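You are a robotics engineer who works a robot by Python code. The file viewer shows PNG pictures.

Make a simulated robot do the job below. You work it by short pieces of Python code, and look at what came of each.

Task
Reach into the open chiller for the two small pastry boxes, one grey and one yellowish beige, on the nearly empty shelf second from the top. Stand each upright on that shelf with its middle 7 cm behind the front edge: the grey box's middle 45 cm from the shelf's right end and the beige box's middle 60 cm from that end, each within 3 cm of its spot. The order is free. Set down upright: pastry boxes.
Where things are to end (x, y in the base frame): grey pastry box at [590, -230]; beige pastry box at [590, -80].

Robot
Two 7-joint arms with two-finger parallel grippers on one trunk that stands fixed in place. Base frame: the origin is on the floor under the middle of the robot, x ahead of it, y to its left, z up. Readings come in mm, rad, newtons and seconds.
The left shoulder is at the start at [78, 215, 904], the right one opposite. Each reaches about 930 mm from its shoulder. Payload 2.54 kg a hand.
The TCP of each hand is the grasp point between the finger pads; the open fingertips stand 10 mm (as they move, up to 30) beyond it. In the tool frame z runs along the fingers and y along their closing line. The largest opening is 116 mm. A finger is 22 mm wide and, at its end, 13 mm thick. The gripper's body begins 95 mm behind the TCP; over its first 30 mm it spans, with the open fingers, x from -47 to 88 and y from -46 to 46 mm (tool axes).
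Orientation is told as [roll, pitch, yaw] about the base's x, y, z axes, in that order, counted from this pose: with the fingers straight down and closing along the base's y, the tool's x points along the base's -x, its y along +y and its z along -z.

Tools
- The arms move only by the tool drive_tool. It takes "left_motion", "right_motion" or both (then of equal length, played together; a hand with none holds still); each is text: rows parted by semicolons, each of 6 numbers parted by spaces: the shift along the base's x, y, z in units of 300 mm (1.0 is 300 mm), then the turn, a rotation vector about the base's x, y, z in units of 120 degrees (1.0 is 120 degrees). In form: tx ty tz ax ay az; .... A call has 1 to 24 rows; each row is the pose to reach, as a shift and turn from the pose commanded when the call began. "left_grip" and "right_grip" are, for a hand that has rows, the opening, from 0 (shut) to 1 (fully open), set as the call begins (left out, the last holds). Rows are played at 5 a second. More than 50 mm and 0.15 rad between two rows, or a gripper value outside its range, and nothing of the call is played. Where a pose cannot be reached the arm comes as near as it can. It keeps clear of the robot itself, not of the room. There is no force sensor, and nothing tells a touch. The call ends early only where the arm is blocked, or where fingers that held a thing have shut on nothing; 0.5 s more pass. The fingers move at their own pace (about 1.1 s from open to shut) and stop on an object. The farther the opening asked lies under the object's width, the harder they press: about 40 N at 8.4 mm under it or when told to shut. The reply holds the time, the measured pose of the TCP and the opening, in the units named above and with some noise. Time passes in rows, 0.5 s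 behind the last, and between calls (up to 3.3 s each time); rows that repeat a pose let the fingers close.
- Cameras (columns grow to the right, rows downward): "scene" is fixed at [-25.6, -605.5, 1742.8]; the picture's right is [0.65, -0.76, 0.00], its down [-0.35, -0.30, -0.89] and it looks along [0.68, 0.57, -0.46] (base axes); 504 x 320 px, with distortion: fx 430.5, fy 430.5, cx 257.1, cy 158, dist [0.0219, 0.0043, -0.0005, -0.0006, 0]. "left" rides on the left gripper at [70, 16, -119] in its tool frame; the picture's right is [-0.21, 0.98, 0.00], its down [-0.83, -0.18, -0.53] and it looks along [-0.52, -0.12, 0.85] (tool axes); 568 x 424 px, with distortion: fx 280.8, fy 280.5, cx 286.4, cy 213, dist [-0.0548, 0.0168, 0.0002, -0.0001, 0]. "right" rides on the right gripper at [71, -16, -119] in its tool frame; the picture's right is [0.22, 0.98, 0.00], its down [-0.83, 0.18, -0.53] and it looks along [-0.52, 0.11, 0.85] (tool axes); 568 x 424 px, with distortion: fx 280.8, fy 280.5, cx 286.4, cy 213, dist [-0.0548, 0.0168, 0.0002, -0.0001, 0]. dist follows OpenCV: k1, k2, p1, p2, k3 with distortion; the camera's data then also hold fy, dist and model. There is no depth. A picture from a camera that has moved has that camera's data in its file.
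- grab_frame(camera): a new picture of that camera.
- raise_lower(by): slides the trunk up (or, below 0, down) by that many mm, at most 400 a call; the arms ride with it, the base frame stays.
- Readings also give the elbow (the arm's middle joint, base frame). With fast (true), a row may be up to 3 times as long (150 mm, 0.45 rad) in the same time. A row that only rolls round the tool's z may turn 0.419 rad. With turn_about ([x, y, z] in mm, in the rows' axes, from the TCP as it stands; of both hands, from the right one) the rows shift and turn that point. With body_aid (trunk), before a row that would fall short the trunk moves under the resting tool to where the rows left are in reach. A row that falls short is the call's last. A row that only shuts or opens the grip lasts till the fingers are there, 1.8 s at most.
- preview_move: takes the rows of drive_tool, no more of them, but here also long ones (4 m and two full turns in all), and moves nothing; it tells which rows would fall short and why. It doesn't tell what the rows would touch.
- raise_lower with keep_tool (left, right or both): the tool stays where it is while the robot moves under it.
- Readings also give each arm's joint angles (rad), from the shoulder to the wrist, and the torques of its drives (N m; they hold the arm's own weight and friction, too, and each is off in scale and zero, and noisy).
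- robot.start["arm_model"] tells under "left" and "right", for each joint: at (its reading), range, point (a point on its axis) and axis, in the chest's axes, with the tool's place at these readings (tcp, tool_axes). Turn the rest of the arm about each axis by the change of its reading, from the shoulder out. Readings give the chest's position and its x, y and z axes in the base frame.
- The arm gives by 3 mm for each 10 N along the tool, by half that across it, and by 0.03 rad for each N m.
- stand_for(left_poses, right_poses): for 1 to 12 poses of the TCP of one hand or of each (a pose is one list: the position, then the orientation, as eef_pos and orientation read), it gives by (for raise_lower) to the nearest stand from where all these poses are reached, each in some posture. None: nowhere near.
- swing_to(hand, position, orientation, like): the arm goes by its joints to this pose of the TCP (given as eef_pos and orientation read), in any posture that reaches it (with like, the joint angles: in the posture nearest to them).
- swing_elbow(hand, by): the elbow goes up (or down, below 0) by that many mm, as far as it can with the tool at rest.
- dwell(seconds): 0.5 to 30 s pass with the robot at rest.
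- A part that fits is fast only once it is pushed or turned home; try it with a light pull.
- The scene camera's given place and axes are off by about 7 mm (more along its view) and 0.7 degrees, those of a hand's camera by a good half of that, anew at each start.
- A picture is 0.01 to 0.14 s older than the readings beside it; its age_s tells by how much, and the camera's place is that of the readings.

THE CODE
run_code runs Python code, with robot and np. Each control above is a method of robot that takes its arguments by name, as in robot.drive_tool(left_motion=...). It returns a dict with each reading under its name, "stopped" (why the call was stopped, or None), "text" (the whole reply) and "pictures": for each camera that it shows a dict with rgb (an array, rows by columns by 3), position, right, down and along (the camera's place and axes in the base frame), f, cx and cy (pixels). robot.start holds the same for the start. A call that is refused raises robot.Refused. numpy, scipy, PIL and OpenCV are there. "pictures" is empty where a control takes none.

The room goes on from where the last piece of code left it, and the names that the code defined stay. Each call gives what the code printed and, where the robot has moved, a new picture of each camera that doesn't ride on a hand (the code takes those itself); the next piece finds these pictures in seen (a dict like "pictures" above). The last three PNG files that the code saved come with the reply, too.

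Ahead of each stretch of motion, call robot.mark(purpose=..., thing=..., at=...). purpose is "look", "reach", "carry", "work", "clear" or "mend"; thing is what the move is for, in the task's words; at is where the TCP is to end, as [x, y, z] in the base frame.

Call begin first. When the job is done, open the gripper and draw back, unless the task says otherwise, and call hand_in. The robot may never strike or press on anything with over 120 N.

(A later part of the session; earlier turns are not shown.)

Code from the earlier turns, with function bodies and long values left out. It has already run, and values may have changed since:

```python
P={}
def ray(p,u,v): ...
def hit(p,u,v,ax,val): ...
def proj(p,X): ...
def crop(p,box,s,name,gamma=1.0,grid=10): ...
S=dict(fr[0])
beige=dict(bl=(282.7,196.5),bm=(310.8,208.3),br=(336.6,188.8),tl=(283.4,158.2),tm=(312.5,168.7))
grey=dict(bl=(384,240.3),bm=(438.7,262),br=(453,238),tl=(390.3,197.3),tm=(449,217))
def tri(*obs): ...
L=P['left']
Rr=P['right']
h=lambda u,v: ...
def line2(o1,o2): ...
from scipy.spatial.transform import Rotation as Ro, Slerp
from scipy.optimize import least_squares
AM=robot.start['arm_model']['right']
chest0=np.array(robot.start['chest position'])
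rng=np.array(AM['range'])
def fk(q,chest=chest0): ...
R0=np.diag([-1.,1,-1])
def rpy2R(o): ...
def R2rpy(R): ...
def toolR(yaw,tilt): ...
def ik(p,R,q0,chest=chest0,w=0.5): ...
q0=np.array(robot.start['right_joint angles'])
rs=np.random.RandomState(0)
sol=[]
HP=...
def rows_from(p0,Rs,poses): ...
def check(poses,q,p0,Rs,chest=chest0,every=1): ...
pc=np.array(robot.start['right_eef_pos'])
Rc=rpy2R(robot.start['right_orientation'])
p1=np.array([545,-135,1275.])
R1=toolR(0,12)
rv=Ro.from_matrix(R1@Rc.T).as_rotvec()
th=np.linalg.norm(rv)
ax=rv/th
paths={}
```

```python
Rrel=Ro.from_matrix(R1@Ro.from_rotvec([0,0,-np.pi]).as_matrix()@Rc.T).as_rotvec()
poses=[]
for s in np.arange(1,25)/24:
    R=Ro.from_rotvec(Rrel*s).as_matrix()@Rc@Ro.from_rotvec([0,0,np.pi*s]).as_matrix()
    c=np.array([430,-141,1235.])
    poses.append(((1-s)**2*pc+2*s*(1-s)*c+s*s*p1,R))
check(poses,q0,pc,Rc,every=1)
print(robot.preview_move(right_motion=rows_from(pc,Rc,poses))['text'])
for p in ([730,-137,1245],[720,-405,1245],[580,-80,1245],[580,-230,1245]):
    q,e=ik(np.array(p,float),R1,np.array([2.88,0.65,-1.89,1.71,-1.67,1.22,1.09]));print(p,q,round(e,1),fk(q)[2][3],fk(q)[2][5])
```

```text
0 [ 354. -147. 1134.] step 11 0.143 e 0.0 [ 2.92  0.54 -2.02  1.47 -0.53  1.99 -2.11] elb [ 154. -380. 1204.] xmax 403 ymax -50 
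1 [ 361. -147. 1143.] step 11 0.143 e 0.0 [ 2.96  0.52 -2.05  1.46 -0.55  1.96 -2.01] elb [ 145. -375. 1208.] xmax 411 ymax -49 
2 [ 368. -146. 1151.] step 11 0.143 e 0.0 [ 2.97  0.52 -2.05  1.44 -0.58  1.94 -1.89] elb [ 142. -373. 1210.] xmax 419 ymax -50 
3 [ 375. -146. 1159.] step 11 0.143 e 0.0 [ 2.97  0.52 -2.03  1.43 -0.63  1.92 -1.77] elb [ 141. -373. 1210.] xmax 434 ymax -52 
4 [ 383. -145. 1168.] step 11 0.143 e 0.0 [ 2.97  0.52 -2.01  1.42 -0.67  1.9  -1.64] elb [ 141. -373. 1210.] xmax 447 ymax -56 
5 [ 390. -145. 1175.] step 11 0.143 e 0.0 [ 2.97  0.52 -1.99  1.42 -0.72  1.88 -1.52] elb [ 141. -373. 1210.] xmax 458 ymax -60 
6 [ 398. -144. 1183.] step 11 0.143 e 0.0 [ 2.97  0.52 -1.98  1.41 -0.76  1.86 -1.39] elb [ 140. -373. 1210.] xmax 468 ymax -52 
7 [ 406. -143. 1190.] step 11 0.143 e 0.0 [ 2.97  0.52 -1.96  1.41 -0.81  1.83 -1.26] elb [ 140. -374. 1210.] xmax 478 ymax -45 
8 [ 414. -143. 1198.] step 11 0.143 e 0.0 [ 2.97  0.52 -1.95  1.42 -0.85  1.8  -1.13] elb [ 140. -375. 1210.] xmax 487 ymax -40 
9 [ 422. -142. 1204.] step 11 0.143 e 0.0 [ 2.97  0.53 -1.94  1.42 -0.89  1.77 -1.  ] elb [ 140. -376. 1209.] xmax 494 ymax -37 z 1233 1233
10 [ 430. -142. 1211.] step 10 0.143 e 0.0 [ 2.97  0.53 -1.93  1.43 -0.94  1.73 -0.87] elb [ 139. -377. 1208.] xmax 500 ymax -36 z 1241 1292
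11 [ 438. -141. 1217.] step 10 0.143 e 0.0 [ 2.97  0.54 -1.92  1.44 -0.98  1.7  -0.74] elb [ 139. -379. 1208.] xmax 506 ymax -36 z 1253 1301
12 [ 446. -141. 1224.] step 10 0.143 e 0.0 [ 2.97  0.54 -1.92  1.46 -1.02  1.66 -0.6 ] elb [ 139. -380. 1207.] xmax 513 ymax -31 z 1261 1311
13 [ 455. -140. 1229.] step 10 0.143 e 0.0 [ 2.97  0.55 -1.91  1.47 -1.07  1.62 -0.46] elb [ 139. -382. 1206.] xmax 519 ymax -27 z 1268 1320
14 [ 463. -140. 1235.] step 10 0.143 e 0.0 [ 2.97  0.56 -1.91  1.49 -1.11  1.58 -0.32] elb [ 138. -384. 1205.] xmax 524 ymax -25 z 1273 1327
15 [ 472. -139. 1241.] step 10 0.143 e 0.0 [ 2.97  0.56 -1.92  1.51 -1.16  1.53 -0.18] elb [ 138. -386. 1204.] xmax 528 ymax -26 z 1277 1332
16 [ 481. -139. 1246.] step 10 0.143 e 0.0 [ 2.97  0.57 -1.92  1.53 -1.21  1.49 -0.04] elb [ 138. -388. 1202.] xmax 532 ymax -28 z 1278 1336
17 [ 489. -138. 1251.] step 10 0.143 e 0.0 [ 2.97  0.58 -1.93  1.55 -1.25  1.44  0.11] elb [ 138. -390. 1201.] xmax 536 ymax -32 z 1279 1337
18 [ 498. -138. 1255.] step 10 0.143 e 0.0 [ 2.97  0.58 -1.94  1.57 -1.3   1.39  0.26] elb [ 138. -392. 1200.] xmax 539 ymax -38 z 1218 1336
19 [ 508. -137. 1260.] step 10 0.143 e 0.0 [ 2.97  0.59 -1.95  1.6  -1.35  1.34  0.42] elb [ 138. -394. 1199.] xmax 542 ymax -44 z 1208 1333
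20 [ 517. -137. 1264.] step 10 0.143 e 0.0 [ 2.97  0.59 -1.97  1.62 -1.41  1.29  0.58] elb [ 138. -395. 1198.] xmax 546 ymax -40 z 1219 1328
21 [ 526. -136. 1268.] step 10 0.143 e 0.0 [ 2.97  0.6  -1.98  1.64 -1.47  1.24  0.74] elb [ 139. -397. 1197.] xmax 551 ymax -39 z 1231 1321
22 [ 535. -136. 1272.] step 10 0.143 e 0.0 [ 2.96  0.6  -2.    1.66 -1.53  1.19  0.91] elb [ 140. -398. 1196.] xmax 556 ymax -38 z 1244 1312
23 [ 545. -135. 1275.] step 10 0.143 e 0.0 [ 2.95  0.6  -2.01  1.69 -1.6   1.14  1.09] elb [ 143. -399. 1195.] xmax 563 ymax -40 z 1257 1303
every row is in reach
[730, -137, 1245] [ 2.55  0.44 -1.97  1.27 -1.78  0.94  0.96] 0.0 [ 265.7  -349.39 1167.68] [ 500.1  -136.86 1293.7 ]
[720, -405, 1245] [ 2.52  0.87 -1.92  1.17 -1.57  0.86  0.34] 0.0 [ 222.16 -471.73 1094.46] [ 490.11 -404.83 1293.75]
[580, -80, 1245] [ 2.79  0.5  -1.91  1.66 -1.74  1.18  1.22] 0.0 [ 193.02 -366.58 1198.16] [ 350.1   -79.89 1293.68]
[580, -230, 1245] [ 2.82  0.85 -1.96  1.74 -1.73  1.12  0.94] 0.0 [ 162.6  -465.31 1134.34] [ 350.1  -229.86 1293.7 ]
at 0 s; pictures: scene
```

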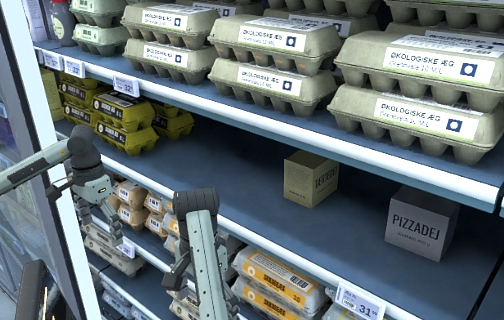

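```python
poses=[]
for s in np.arange(1,25)/24:
    R=Ro.from_rotvec(Rrel*s).as_matrix()@Rc@Ro.from_rotvec([0,0,np.pi*s]).as_matrix()
    c1=np.array([395,-143,1200.]);c2=np.array([455,-139,1280.])
    poses.append(((1-s)**3*pc+3*s*(1-s)**2*c1+3*s*s*(1-s)*c2+s**3*p1,R))
check(poses,q0,pc,Rc,every=1)
rows=rows_from(pc,Rc,poses)
t=robot.preview_move(right_motion=rows)['text'];print(t)
def shot(cam='right',n=4):
    fr=[robot.grab_frame(camera=cam)['pictures'][cam] for i in range(n)]
    p=dict(fr[-1]); p['rgb']=np.mean([f['rgb'] for f in fr],0).round().astype(np.uint8)
    for k in ('position','right','down','along'): p[k]=np.mean([f[k] for f in fr],0)
    return p
if 'every row is in reach' in t:
    robot.mark(purpose='reach',thing='beige pastry box',at=[715,-135,1245])
    r=robot.drive_tool(right_motion=rows);print(r['text'])
    cp,cR=p1.copy(),R1.copy()
    V1=shot(); crop(V1,(0,0,568,424),2,'a.png',0.7,50)
```

```text
0 [ 353. -147. 1134.] step 11 0.143 e 0.0 [ 2.93  0.54 -2.02  1.47 -0.53  1.99 -2.1 ] elb [ 153. -380. 1204.] xmax 402 ymax -50 
1 [ 359. -147. 1143.] step 11 0.143 e 0.0 [ 2.96  0.52 -2.05  1.46 -0.54  1.96 -2.01] elb [ 144. -375. 1208.] xmax 409 ymax -49 
2 [ 366. -146. 1153.] step 11 0.143 e 0.0 [ 2.97  0.52 -2.04  1.44 -0.58  1.95 -1.89] elb [ 142. -374. 1210.] xmax 416 ymax -50 
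3 [ 372. -146. 1162.] step 11 0.143 e 0.0 [ 2.97  0.52 -2.02  1.42 -0.63  1.93 -1.76] elb [ 141. -373. 1210.] xmax 430 ymax -52 
4 [ 379. -145. 1172.] step 11 0.143 e 0.0 [ 2.97  0.52 -1.99  1.41 -0.67  1.92 -1.64] elb [ 141. -373. 1210.] xmax 443 ymax -56 
5 [ 385. -144. 1181.] step 11 0.143 e 0.0 [ 2.97  0.52 -1.98  1.4  -0.72  1.9  -1.51] elb [ 141. -372. 1211.] xmax 453 ymax -60 
6 [ 392. -144. 1190.] step 11 0.143 e 0.0 [ 2.97  0.52 -1.96  1.39 -0.76  1.88 -1.39] elb [ 140. -372. 1211.] xmax 463 ymax -51 
7 [ 400. -143. 1198.] step 11 0.143 e 0.0 [ 2.97  0.52 -1.94  1.39 -0.81  1.86 -1.26] elb [ 140. -372. 1211.] xmax 471 ymax -45 
8 [ 407. -143. 1207.] step 11 0.143 e 0.0 [ 2.97  0.52 -1.93  1.39 -0.85  1.83 -1.13] elb [ 140. -372. 1211.] xmax 480 ymax -40 
9 [ 415. -142. 1215.] step 11 0.143 e 0.0 [ 2.97  0.52 -1.91  1.39 -0.9   1.8  -1.01] elb [ 139. -373. 1211.] xmax 487 ymax -37 
10 [ 422. -142. 1223.] step 11 0.143 e 0.0 [ 2.97  0.52 -1.9   1.39 -0.94  1.77 -0.88] elb [ 139. -373. 1210.] xmax 493 ymax -36 z 1255 1255
11 [ 430. -141. 1230.] step 11 0.143 e 0.0 [ 2.97  0.53 -1.9   1.4  -0.98  1.74 -0.75] elb [ 139. -375. 1210.] xmax 498 ymax -36 z 1266 1266
12 [ 438. -141. 1237.] step 11 0.143 e 0.0 [ 2.97  0.53 -1.89  1.41 -1.03  1.7  -0.61] elb [ 139. -376. 1209.] xmax 505 ymax -31 z 1275 1324
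13 [ 447. -140. 1243.] step 11 0.143 e 0.0 [ 2.97  0.54 -1.89  1.43 -1.07  1.66 -0.48] elb [ 138. -378. 1208.] xmax 511 ymax -27 z 1282 1334
14 [ 455. -140. 1249.] step 11 0.143 e 0.0 [ 2.97  0.54 -1.89  1.44 -1.11  1.62 -0.34] elb [ 138. -379. 1207.] xmax 516 ymax -25 z 1287 1342
15 [ 464. -139. 1255.] step 10 0.143 e 0.0 [ 2.97  0.55 -1.89  1.46 -1.16  1.57 -0.2 ] elb [ 138. -382. 1206.] xmax 521 ymax -26 z 1291 1347
16 [ 473. -139. 1260.] step 10 0.143 e 0.0 [ 2.97  0.56 -1.89  1.48 -1.2   1.52 -0.06] elb [ 138. -384. 1205.] xmax 525 ymax -28 z 1293 1350
17 [ 483. -138. 1264.] step 10 0.143 e 0.0 [ 2.97  0.56 -1.9   1.51 -1.25  1.47  0.09] elb [ 138. -386. 1204.] xmax 529 ymax -32 z 1293 1350
18 [ 492. -138. 1268.] step 10 0.143 e 0.0 [ 2.97  0.57 -1.92  1.53 -1.3   1.42  0.24] elb [ 138. -389. 1202.] xmax 533 ymax -38 z 1290 1348
19 [ 502. -137. 1271.] step 10 0.143 e 0.0 [ 2.97  0.58 -1.93  1.56 -1.35  1.36  0.4 ] elb [ 138. -391. 1201.] xmax 537 ymax -44 z 1219 1344
20 [ 513. -137. 1273.] step 10 0.143 e 0.0 [ 2.97  0.58 -1.95  1.59 -1.4   1.31  0.56] elb [ 138. -393. 1200.] xmax 542 ymax -40 z 1228 1337
21 [ 523. -136. 1275.] step 11 0.143 e 0.0 [ 2.96  0.59 -1.97  1.62 -1.46  1.25  0.73] elb [ 139. -395. 1198.] xmax 548 ymax -39 z 1238 1327
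22 [ 534. -136. 1275.] step 11 0.143 e 0.0 [ 2.96  0.6  -1.99  1.65 -1.53  1.2   0.9 ] elb [ 141. -398. 1196.] xmax 555 ymax -38 z 1247 1316
23 [ 545. -135. 1275.] step 11 0.143 e 0.0 [ 2.95  0.61 -2.    1.69 -1.61  1.15  1.09] elb [ 144. -400. 1194.] xmax 563 ymax -40 z 1257 1303
every row is in reach
time: 5.3
left_eef_pos: [356.1, 215.2, 1129.0]
left_orientation: [-0.001, -0.001, -0.001]
left_width: 116.1
left_joint angles: [-0.079, 2.56, 0.831, 1.48, -0.492, 2.009, -2.468]
left_joint torques: [6.35, 4.8, 3.11, -6.8, 0.01, 0.09, 0.04]
left_elbow: [114.2, 398.2, 1200.2]
right_eef_pos: [545.8, -135.1, 1275.1]
right_orientation: [-0.001, 1.359, 3.139]
right_width: 116.3
right_joint angles: [2.595, 0.661, -1.527, 1.682, -1.852, 1.442, 1.035]
right_joint torques: [11.56, -2.55, 5.68, -6.65, -1.41, -1.0, 0.05]
right_elbow: [227.6, -413.9, 1152.0]
right joints allow a turn about the tool's z of: [2.269, -4.014]
trunk travel left (down, up): [-141.0, 148.0]
chest position: [48.3, -0.4, 903.5]
chest axes: [[1.0, 0.0, 0.0001], [0.0, 1.0, 0.0], [-0.0001, 0.0, 1.0]]
at 5 s; pictures: scene, a.png
```

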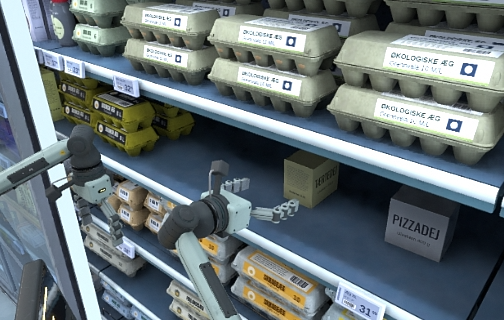

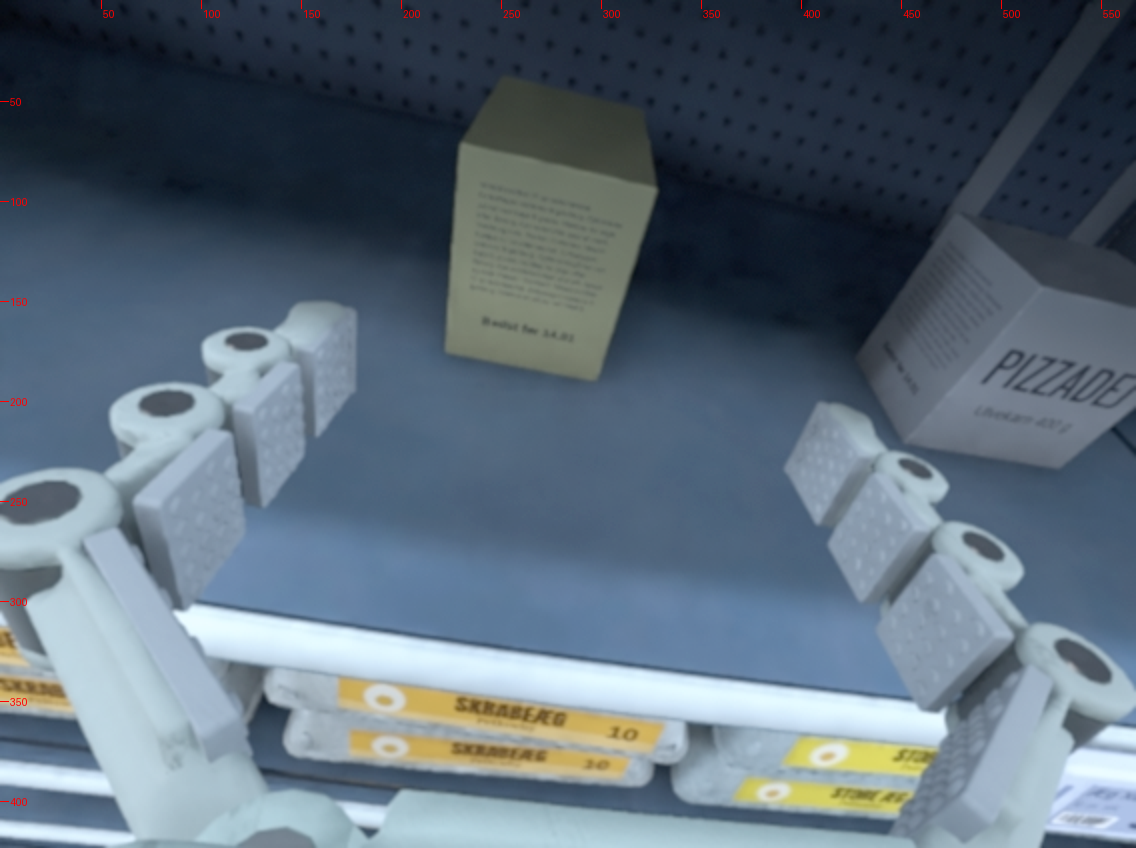

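```python
crop(V1,(205,25,345,205),6,'a.png',0.55)
crop(V1,(415,95,568,245),7,'b.png',0.5)
S1=shot('scene');crop(S1,(140,140,330,290),6,'c.png',0.8)
vb=dict(bl=h(445,351),bm=h(598,380),tl=h(460,142),tm=h(658,188))
for k in vb: print('beige',k,tri((V1,*vb[k]),(S,*beige[k])))
vg=dict(bl=h(906,443),bm=h(1060,468),tl=h(1033,285))
for k in vg: print('grey',k,tri((V1,*vg[k]),(S,*grey[k])))
print('edge',line2((S,260,234.8),(V1,*h(600,656))),line2((S,220,214.2),(V1,*h(250,609))))
```

```text
beige bl (array([ 695.15,  -78.46, 1168.17]), array([1.16, 1.16]))
beige bm (array([ 687.89, -165.15, 1174.98]), array([1.52, 1.52]))
beige tl (array([ 691.16,  -79.69, 1279.86]), array([2.18, 2.18]))
beige tm (array([ 685.28, -164.59, 1283.34]), array([0.76, 0.76]))
grey bl (array([ 678.46, -349.87, 1182.03]), array([2.11, 2.11]))
grey bm (array([ 681.76, -458.84, 1184.29]), array([2.33, 2.33]))
grey tl (array([ 681.24, -347.38, 1285.6 ]), array([0.54, 0.54]))
edge (array([ 523.11, -150.02, 1190.24]), array([ 523.11, -163.93, 1190.24])) (array([ 521.62,  -36.13, 1190.89]), array([ 521.62,  -52.17, 1190.89]))
at 5 s; pictures: a.png, b.png, c.png
```

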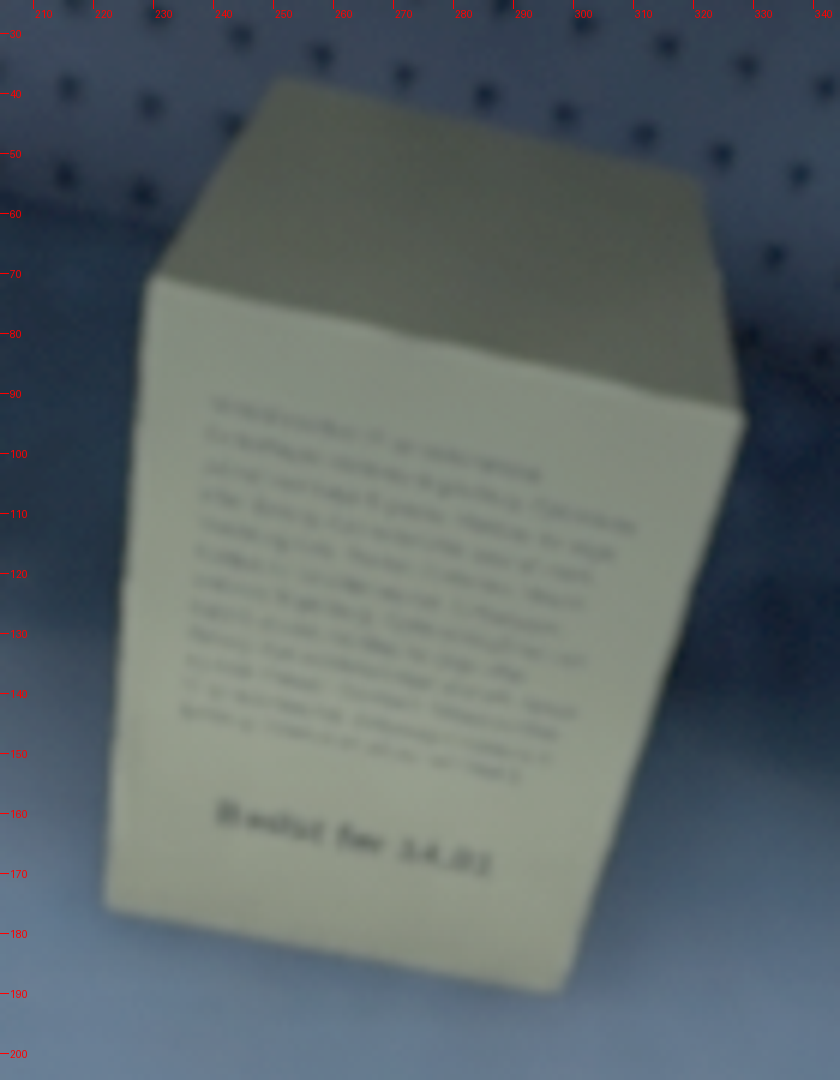

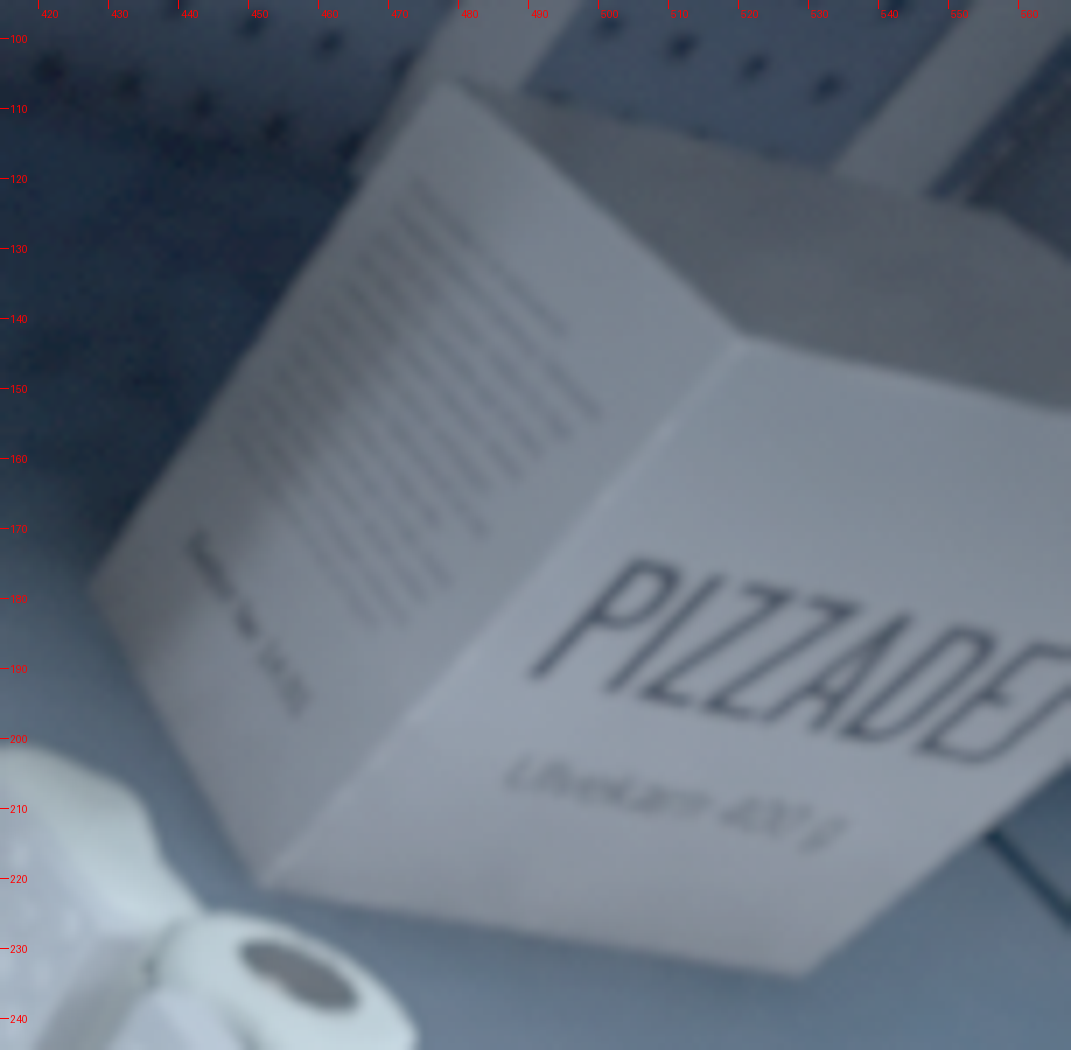

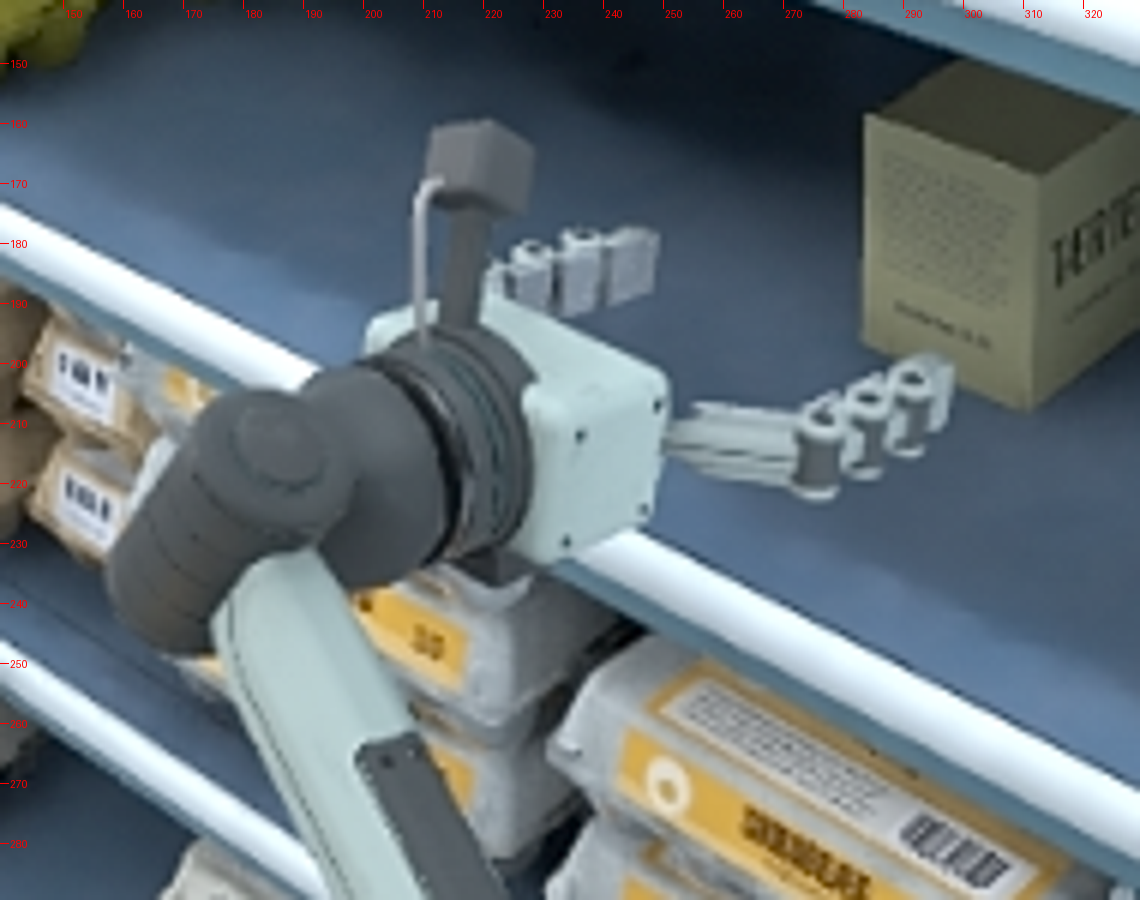

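```python
def adj(p,e):
    # e: pose error in the camera's own axes
    B=np.array([p['right'],p['down'],p['along']]).T
    B2=B@Ro.from_rotvec(e[3:]).as_matrix()
    q=dict(p);q['position']=p['position']+B@e[:3];q['right'],q['down'],q['along']=B2.T
    return q
def corner(b,zs,k):
    # k: (front -1/back +1, left +1/right -1, bottom 0/top 1)
    x,y,yaw,d,w,hh=b;c,s=np.cos(yaw),np.sin(yaw)
    a,bb=k[0]*d/2,k[1]*w/2
    return np.array([x+c*a-s*bb,y+s*a+c*bb,zs+k[2]*hh])
OBS=[]
def add(p,cam,box,d):
    for k,uv in d.items(): OBS.append((p,cam,box,k,uv))
add(S,'s','b',{(-1,1,0):beige['bl'],(-1,-1,0):beige['bm'],(1,-1,0):beige['br'],(-1,1,1):beige['tl'],(-1,-1,1):beige['tm']})
add(S,'s','g',{(-1,1,0):grey['bl'],(-1,-1,0):grey['bm'],(-1,1,1):grey['tl'],(-1,-1,1):grey['tm']})
add(V1,'r','b',{(-1,1,0):(221.7,175.8),(-1,-1,0):(298.3,190.3),(-1,1,1):(229,70.3),(-1,-1,1):(329,93.5),(1,1,1):(250.5,36.5),(1,-1,1):(321,54)})
add(V1,'r','g',{(-1,1,0):(451.8,221.3),(-1,-1,0):(529.5,234),(-1,1,1):(520.5,142.5),(1,1,0):(426.8,178.5),(1,1,1):(478,105),(1,-1,1):(557.5,125)})
T1=(np.array(r['right_eef_pos']),rpy2R(r['right_orientation']))
TIPS=[(V1,'r',T1,(1,-1),h(355,311)),(V1,'r',T1,(-1,-1),h(356,390)),(V1,'r',T1,(1,1),h(820,402)),(V1,'r',T1,(-1,1),h(784,467)),
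      (S1,'s',T1,(1,-1),(248.8,178.3)),(S1,'s',T1,(-1,-1),(248.8,187.5))]
EDGE=[(S,'s',(220,214.2)),(S,'s',(260,234.8)),(S,'s',(300,255.7)),(S,'s',(420,318.3)),(S,'s',(162,184)),(V1,'r',h(600,656)),(V1,'r',h(250,609)),(V1,'r',h(900,694))]
def fit(x0,boxes=('b','g')):
    def f(x):
        E={'s':x[0:6],'r':x[6:12]};zs=x[12];ex,ez=x[13:15];tip=x[15:18]
        B={n:x[18+6*i:24+6*i] for i,n in enumerate(boxes)}
        res=[x[0:3]/np.array([4,4,7]),x[3:6]/0.008,x[6:9]/2.5,x[9:12]/0.005,(tip-[11,58,10])/np.array([1,.7,1.5])]
        for p,c,b,k,uv in OBS: res.append((proj(adj(p,E[c]),corner(B[b],zs,k))[0]-uv)/0.6)
        for p,c,T,k,uv in TIPS: res.append((proj(adj(p,E[c]),T[0]+T[1]@(tip*[k[0],k[1],1]))[0]-uv)/1.2)
        for p,c,uv in EDGE:
            q=adj(p,E[c]);X=hit(q,*uv,2,ez);res.append([(X[0]-ex)/1.5])
        return np.concatenate(res)
    s=least_squares(f,x0,x_scale='jac');sd=np.sqrt(np.diag(np.linalg.inv(s.jac.T@s.jac)));x=s.x
    print('rms',np.sqrt(np.mean(s.fun**2)).round(2),'max',np.abs(s.fun).max().round(2))
    print('scene',x[:3],np.degrees(x[3:6]),'right',x[6:9],np.degrees(x[9:12]));print('shelf z, edge',x[12:15],sd[12:15],'tip',x[15:18])
    for i,n in enumerate(boxes):
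        m=np.array([1,1,57.3,1,1,1]);print(n,x[18+6*i:24+6*i]*m,'+-',sd[18+6*i:24+6*i]*m)
    return s
s=fit(np.r_[np.zeros(12),1185,520,1190,11,58,10,740,-125,0,110,80,103,725,-402,0,85,108,103]);X=s.x
print(s.fun)
```

```text
rms 0.51 max 1.54
scene [-2.46  1.48 -1.08] [ 0.21 -0.58  0.37] right [-3.81 -0.58  3.86] [ 0.03 -0.19  0.06]
shelf z, edge [1181.76  530.19 1176.95] [2.14 2.57 3.35] tip [10.85 58.6   9.  ]
b [ 731.99 -117.44    0.13  114.95   80.04  104.26] +- [3.5  0.7  0.3  2.06 0.92 1.12]
g [ 716.23 -390.78    2.74   79.07  109.74  104.11] +- [3.2  2.55 0.41 1.18 1.17 1.08]
[-0.61  0.37 -0.15  0.47 -1.26  0.82 -1.52 -0.23  1.54  0.1  -0.66  0.2  -0.15  0.86 -0.66  0.14 -0.09 -0.47  0.18  0.2  -1.01  0.26 -0.33  0.39 -0.05 -0.66
 -0.07 -0.16  0.44 -0.07  0.05  0.25  0.41  0.29  0.19 -0.22  0.38  0.29  0.17 -0.52 -0.23 -0.91  0.04  0.99  0.15 -0.2  -0.4  -0.44 -0.4   0.71 -0.05  0.48
 -0.16 -0.42 -0.27 -0.    0.59  0.59 -0.43 -0.33 -0.36 -0.84  0.19  0.07  0.58  0.48  0.22 -0.55  0.42 -0.11  0.12 -0.11 -0.21  0.31  0.36 -0.52  0.17]
at 5 s; pictures: none, as the robot has not moved
```

```python
def bez(ctrl,n,Ra,Rb,ease=True):
    ctrl=[np.array(c,float) for c in ctrl]
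    def at(s):
        c=ctrl
        while len(c)>1: c=[a*(1-s)+b*s for a,b in zip(c[:-1],c[1:])]
        return c[0]
    ss=np.linspace(0,1,200);pts=np.array([at(s) for s in ss]);l=np.r_[0,np.cumsum(np.linalg.norm(np.diff(pts,axis=0),axis=1))];l/=l[-1]
    rv=Ro.from_matrix(Rb@Ra.T).as_rotvec();out=[]
    for u in np.arange(1,n+1)/n:
        e=0.4*u+0.6*(3*u*u-2*u**3) if ease else u
        out.append((at(np.interp(e,l,ss)),Ro.from_rotvec(rv*e).as_matrix()@Ra))
    return out
def go(poses,grip=None):
    global cp,cR,r
    kw={} if grip is None else dict(right_grip=grip)
    r=robot.drive_tool(right_motion=rows_from(cp,cR,poses),**kw)
    cp,cR=poses[-1][0].copy(),poses[-1][1].copy()
    print('stopped:',r['stopped']);print('\n'.join(l for l in r['text'].split('\n') if not l.startswith(('left_','chest axes'))))
    return r
Va=adj(V1,X[6:12])
def totool(p,uv,T,ax,val):
    o,d=ray(p,*uv);o=T[1].T@(o-T[0]);d=T[1].T@d;return o+d*(val-o[ax])/d[ax]
for uv in [(355,311),(312,358),(298,365),(243,418),(230,432),(147,510),(115,530),(238,722),(820,402),(868,455),(882,470),(933,535),(945,555),(1012,638)]:
    print(uv,totool(Va,h(*uv),T1,0,11))
poses=bez([cp,[590,-119,1262],[630,-117.5,1243],[718,-117.5,1240]],9,cR,R1)
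check(poses,np.array(r['right_joint angles']),cp,cR)
t=robot.preview_move(right_motion=rows_from(cp,cR,poses))['text'];print(t)
if 'every row is in reach' in t:
    robot.mark(purpose='reach',thing='beige pastry box',at=[718,-117.5,1240])
    go(poses)
    V2=shot();T2=(np.array(r['right_eef_pos']),rpy2R(r['right_orientation'])); crop(V2,(0,0,568,424),2,'a.png',0.7,50)
```

```text
(355, 311) [ 11.   -58.57   7.93]
(312, 358) [ 11.   -58.49 -17.65]
(298, 365) [ 11.   -59.7  -21.27]
(243, 418) [ 11.   -60.41 -40.87]
(230, 432) [ 11.   -60.38 -45.01]
(147, 510) [ 11.   -61.39 -63.63]
(115, 530) [ 11.   -62.69 -67.65]
(238, 722) [ 11.   -38.25 -87.95]
(820, 402) [11.   59.2   9.21]
(868, 455) [ 11.    61.82 -13.91]
(882, 470) [ 11.    62.59 -19.37]
(933, 535) [ 11.    63.01 -39.72]
(945, 555) [ 11.    62.25 -45.08]
(1012, 638) [ 11.    63.2  -62.68]
0 [ 556. -131. 1272.] step 12 0.000 e 0.0 [ 2.58  0.65 -1.54  1.67 -1.87  1.42  1.04] elb [ 233. -411. 1150.] xmax 573 ymax -36 z 1254 1308
1 [ 572. -127. 1267.] step 18 0.000 e 0.0 [ 2.56  0.63 -1.55  1.65 -1.89  1.4   1.04] elb [ 241. -406. 1149.] xmax 590 ymax -32 z 1249 1390
2 [ 593. -123. 1260.] step 22 0.000 e 0.0 [ 2.53  0.61 -1.57  1.62 -1.92  1.36  1.05] elb [ 250. -400. 1147.] xmax 611 ymax -28 z 1234 1384
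3 [ 617. -120. 1253.] step 25 0.000 e 0.0 [ 2.49  0.59 -1.58  1.58 -1.95  1.32  1.04] elb [ 261. -394. 1144.] xmax 635 ymax -25 z 1227 1387
4 [ 642. -119. 1248.] step 26 0.000 e 0.0 [ 2.46  0.57 -1.6   1.53 -1.97  1.28  1.03] elb [ 272. -387. 1140.] xmax 660 ymax -24 z 1222 1382
5 [ 666. -118. 1244.] step 25 0.000 e 0.0 [ 2.43  0.54 -1.61  1.47 -1.99  1.24  1.01] elb [ 283. -379. 1137.] xmax 684 ymax -23 z 1218 1378
6 [ 689. -118. 1242.] step 22 0.000 e 0.0 [ 2.4   0.51 -1.62  1.41 -2.    1.2   0.99] elb [ 292. -370. 1134.] xmax 706 ymax -23 z 1215 1376
7 [ 706. -118. 1241.] step 18 0.000 e 0.0 [ 2.38  0.49 -1.63  1.35 -2.01  1.17  0.97] elb [ 300. -362. 1132.] xmax 724 ymax -23 z 1214 1374
8 [ 718. -118. 1240.] step 12 0.000 e 0.0 [ 2.36  0.47 -1.63  1.31 -2.01  1.15  0.95] elb [ 305. -357. 1131.] xmax 736 ymax -22 z 1214 1374
every row is in reach
stopped: None
time: 7.5
right_eef_pos: [717.7, -118.2, 1240.4]
right_orientation: [0.016, 1.357, -3.127]
right_width: 116.3
right_joint angles: [2.363, 0.475, -1.637, 1.316, -2.009, 1.15, 0.951]
right_joint torques: [16.68, -0.71, 6.68, -5.47, -1.26, -1.12, 0.03]
right_elbow: [306.3, -355.2, 1132.2]
right joints allow a turn about the tool's z of: [2.443, -4.014]
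trunk travel left (down, up): [-141.0, 148.0]
chest position: [46.7, 0.3, 904.5]
at 8 s; pictures: scene, a.png
```

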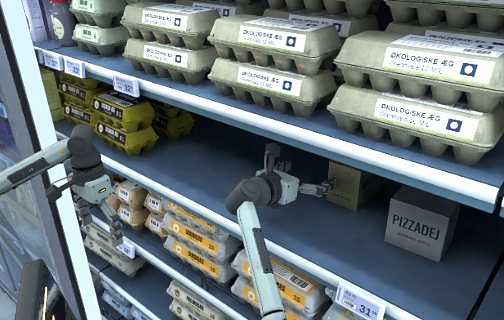

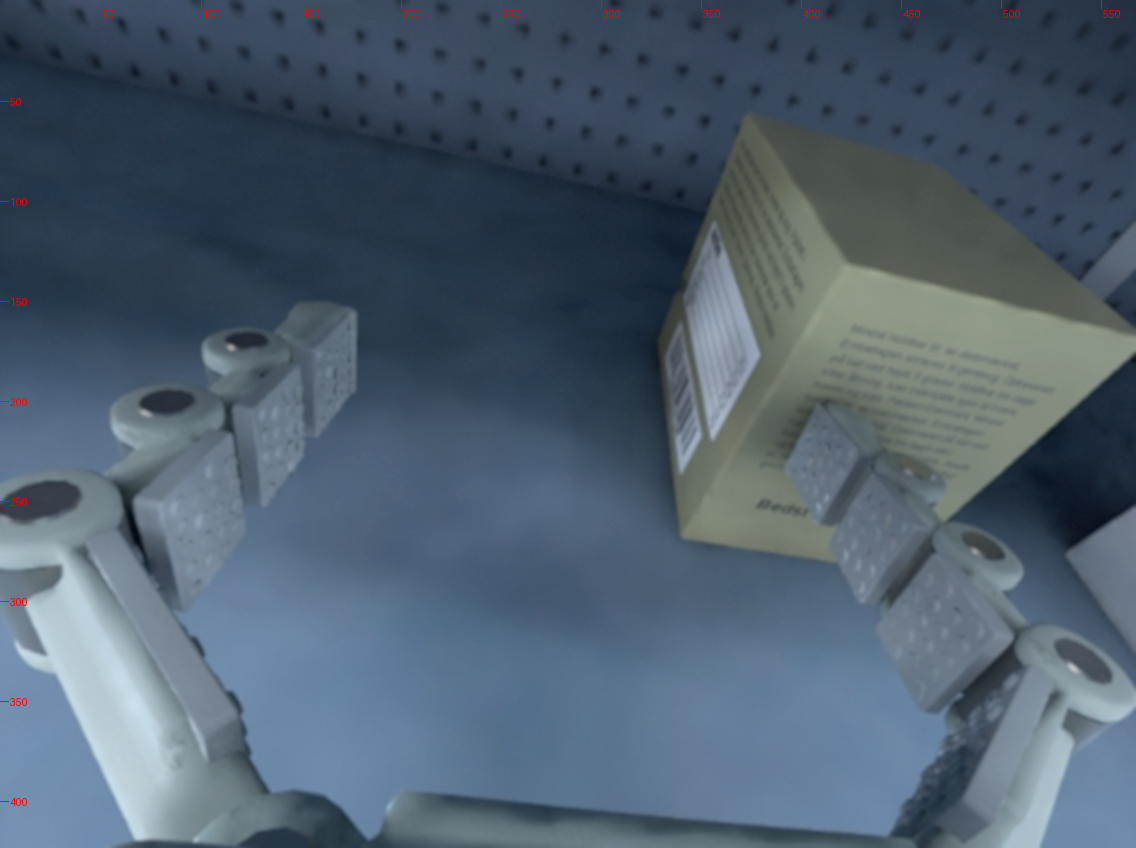

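```python
S2=shot('scene',6);V2=shot()
crop(S2,(240,130,470,275),6,'a.png',0.6)
crop(V2,(310,40,568,330),4,'b.png',0.6)
crop(S2,(310,150,395,220),13,'c.png',0.55)
Va=adj(V2,X[6:12])
for uv in [(682,538),(830,561),(657,342)]: print(hit(Va,*h(*uv),2,X[12]))
for uv in [(848,265),(1135,332),(748,113),(938,166)]: print(hit(Va,*h(*uv),2,X[12]+104))
print('grey back left',hit(Va,*h(1066,552),2,X[12]),corner(X[24:30],X[12],(1,1,0)))
print(robot.grab_frame(camera='right')['text'])
```

```text
[ 730.91 -162.48 1181.76]
[ 731.22 -217.82 1181.76]
[ 843.44 -160.86 1181.76]
[ 731.18 -162.55 1285.76]
[ 734.56 -240.56 1285.76]
[ 845.32 -162.11 1285.76]
[ 845.89 -240.57 1285.76]
grey back left [ 754.82 -334.58 1181.76] [ 753.1  -334.08 1181.76]
taken
at 8 s; pictures: a.png, b.png, c.png
```

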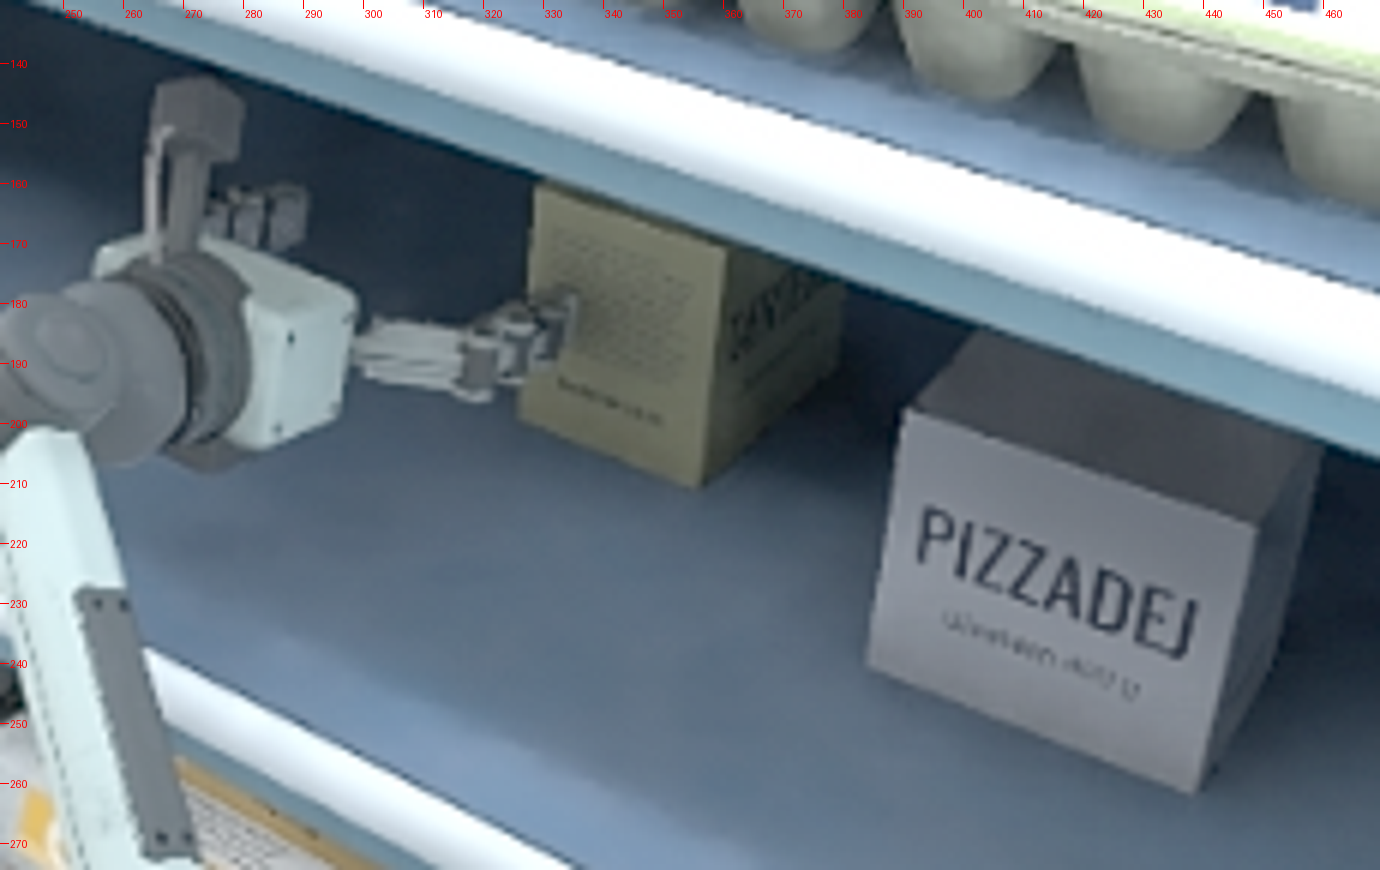

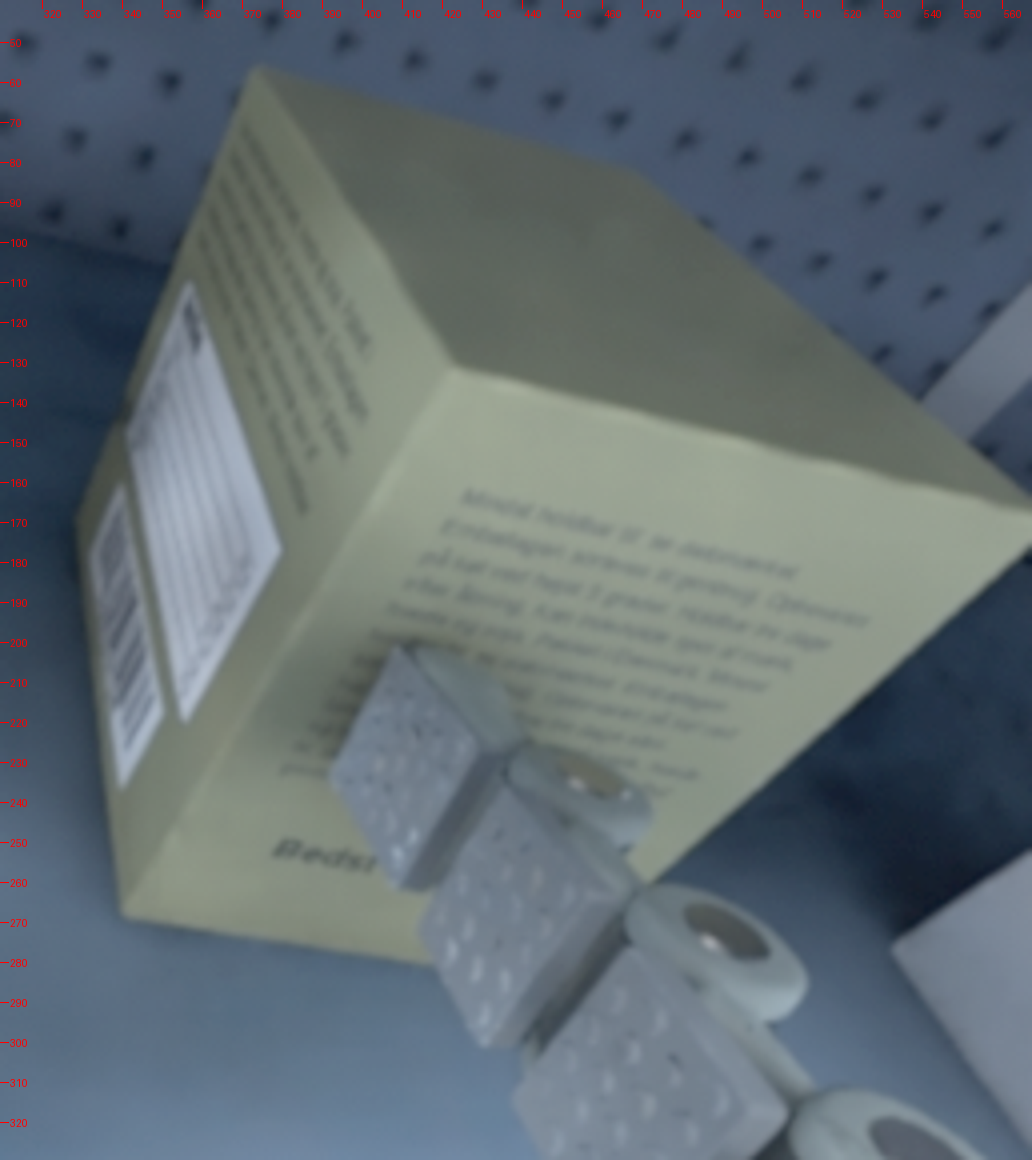

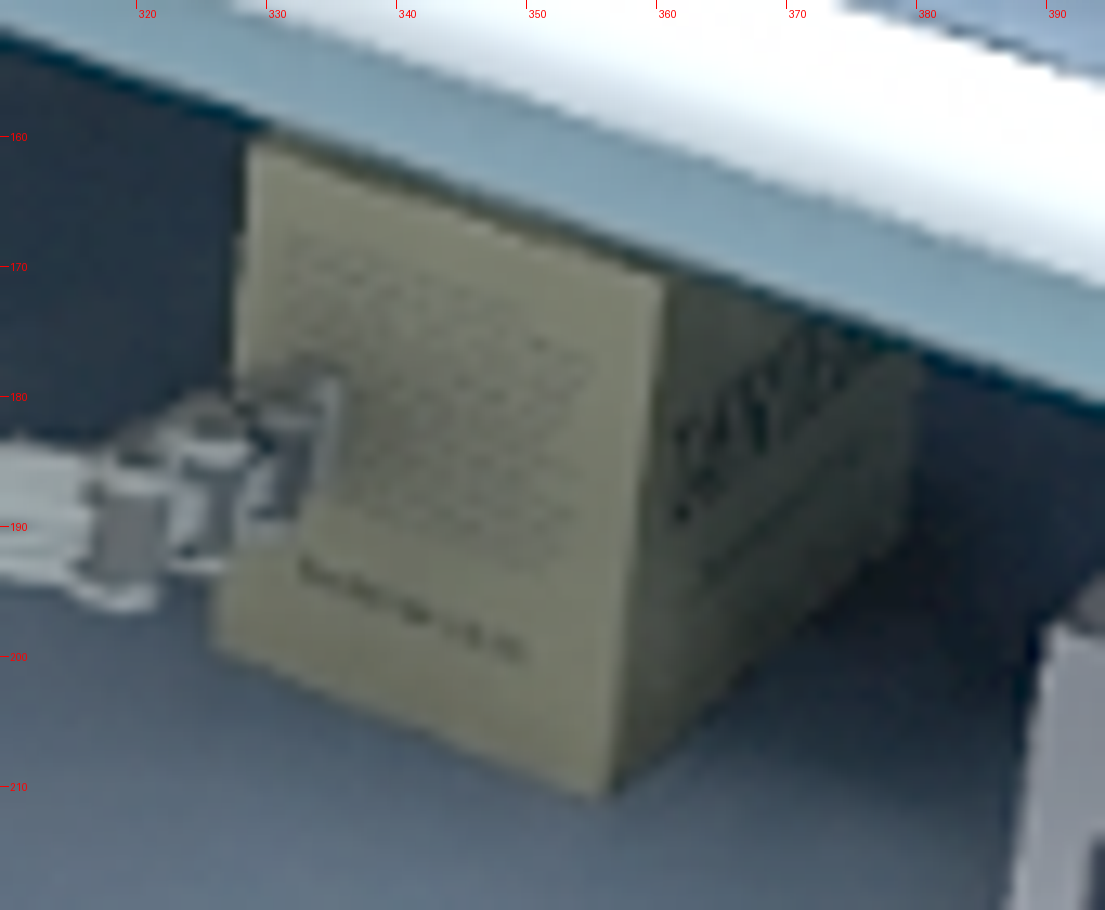

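```python
add(V2,'r','b2',{(-1,1,0):(340,268.5),(1,1,0):(328.3,170),(-1,1,1):(423,131.5),(1,1,1):(373.7,55.5),(1,-1,1):(468.5,82.7)})
add(S2,'s','b2',{(-1,1,0):(325.7,199.6),(-1,-1,0):(356.2,211.2),(-1,1,1):(328.7,160.3),(-1,-1,1):(360.7,171),(1,-1,0):(378.7,191)})
add(V2,'r','g',{(1,1,0):(532,276.5)})
s=fit(np.r_[X,788,-201,0,113,80,104],('b','g','b2'));X=s.x
yb=X[31]
poses=bez([cp,[688,-118,1240],[680,yb,1240],[705,yb,1240]],7,cR,R1)
check(poses,np.array(r['right_joint angles']),cp,cR)
t=robot.preview_move(right_motion=rows_from(cp,cR,poses+[(np.array([775,yb,1240]),R1)]))['text'];print(t)
if 'every row is in reach' in t and abs(yb+201.5)<4:
    robot.mark(purpose='mend',thing='beige pastry box',at=[705,float(yb),1240])
    go(poses)
    V3=shot();T3=(np.array(r['right_eef_pos']),rpy2R(r['right_orientation'])); crop(V3,(0,0,568,424),2,'a.png',0.7,50)
```

```text
rms 0.52 max 1.56
scene [-1.97  2.4  -4.21] [ 0.28 -0.6   0.33] right [-3.45 -0.59  3.89] [ 0.04 -0.32 -0.02]
shelf z, edge [1180.47  530.56 1176.32] [1.28 2.47 3.06] tip [10.86 58.6   9.08]
b [ 733.83 -117.01    0.24  115.61   80.53  105.  ] +- [2.15 0.62 0.29 1.69 0.57 0.61]
g [ 718.25 -391.71    2.75   79.65  110.03  104.81] +- [1.77 1.32 0.32 0.61 0.79 0.57]
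b2 [ 790.04 -202.03    0.54  114.71   79.69  105.13] +- [1.77 0.78 0.25 1.07 0.73 0.62]
0 [ 709. -120. 1240.] step 9 0.000 e 0.0 [ 2.37  0.49 -1.63  1.35 -2.01  1.16  0.96] elb [ 300. -363. 1131.] xmax 727 ymax -25 z 1214 1374
1 [ 700. -131. 1240.] step 15 0.000 e 0.0 [ 2.39  0.53 -1.63  1.39 -2.    1.17  0.96] elb [ 293. -375. 1130.] xmax 717 ymax -36 z 1214 1374
2 [ 693. -148. 1240.] step 18 0.000 e 0.0 [ 2.39  0.58 -1.63  1.42 -1.99  1.17  0.95] elb [ 287. -389. 1126.] xmax 711 ymax -53 z 1214 1374
3 [ 690. -167. 1240.] step 19 0.000 e 0.0 [ 2.4   0.62 -1.62  1.44 -1.98  1.17  0.92] elb [ 281. -402. 1121.] xmax 708 ymax -72 z 1214 1374
4 [ 691. -185. 1240.] step 18 0.000 e 0.0 [ 2.39  0.65 -1.62  1.44 -1.98  1.15  0.89] elb [ 277. -412. 1115.] xmax 709 ymax -90 z 1214 1374
5 [ 697. -198. 1240.] step 15 0.000 e 0.0 [ 2.39  0.67 -1.62  1.43 -1.97  1.14  0.86] elb [ 276. -417. 1111.] xmax 715 ymax -103 z 1214 1374
6 [ 705. -202. 1240.] step 9 0.000 e 0.0 [ 2.38  0.66 -1.62  1.4  -1.97  1.12  0.84] elb [ 279. -415. 1110.] xmax 723 ymax -107 z 1214 1374
every row is in reach
stopped: None
time: 9.3
right_eef_pos: [704.1, -199.9, 1237.4]
right_orientation: [0.012, 1.357, -3.13]
right_width: 116.3
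right_joint angles: [2.377, 0.663, -1.628, 1.405, -1.965, 1.122, 0.843]
right_joint torques: [16.15, -3.53, 7.53, -4.83, -1.13, -1.21, 0.04]
right_elbow: [278.6, -414.8, 1109.6]
right joints allow a turn about the tool's z of: [2.269, -3.84]
trunk travel left (down, up): [-141.0, 148.0]
chest position: [48.2, 0.0, 904.6]
at 9 s; pictures: scene, a.png
```

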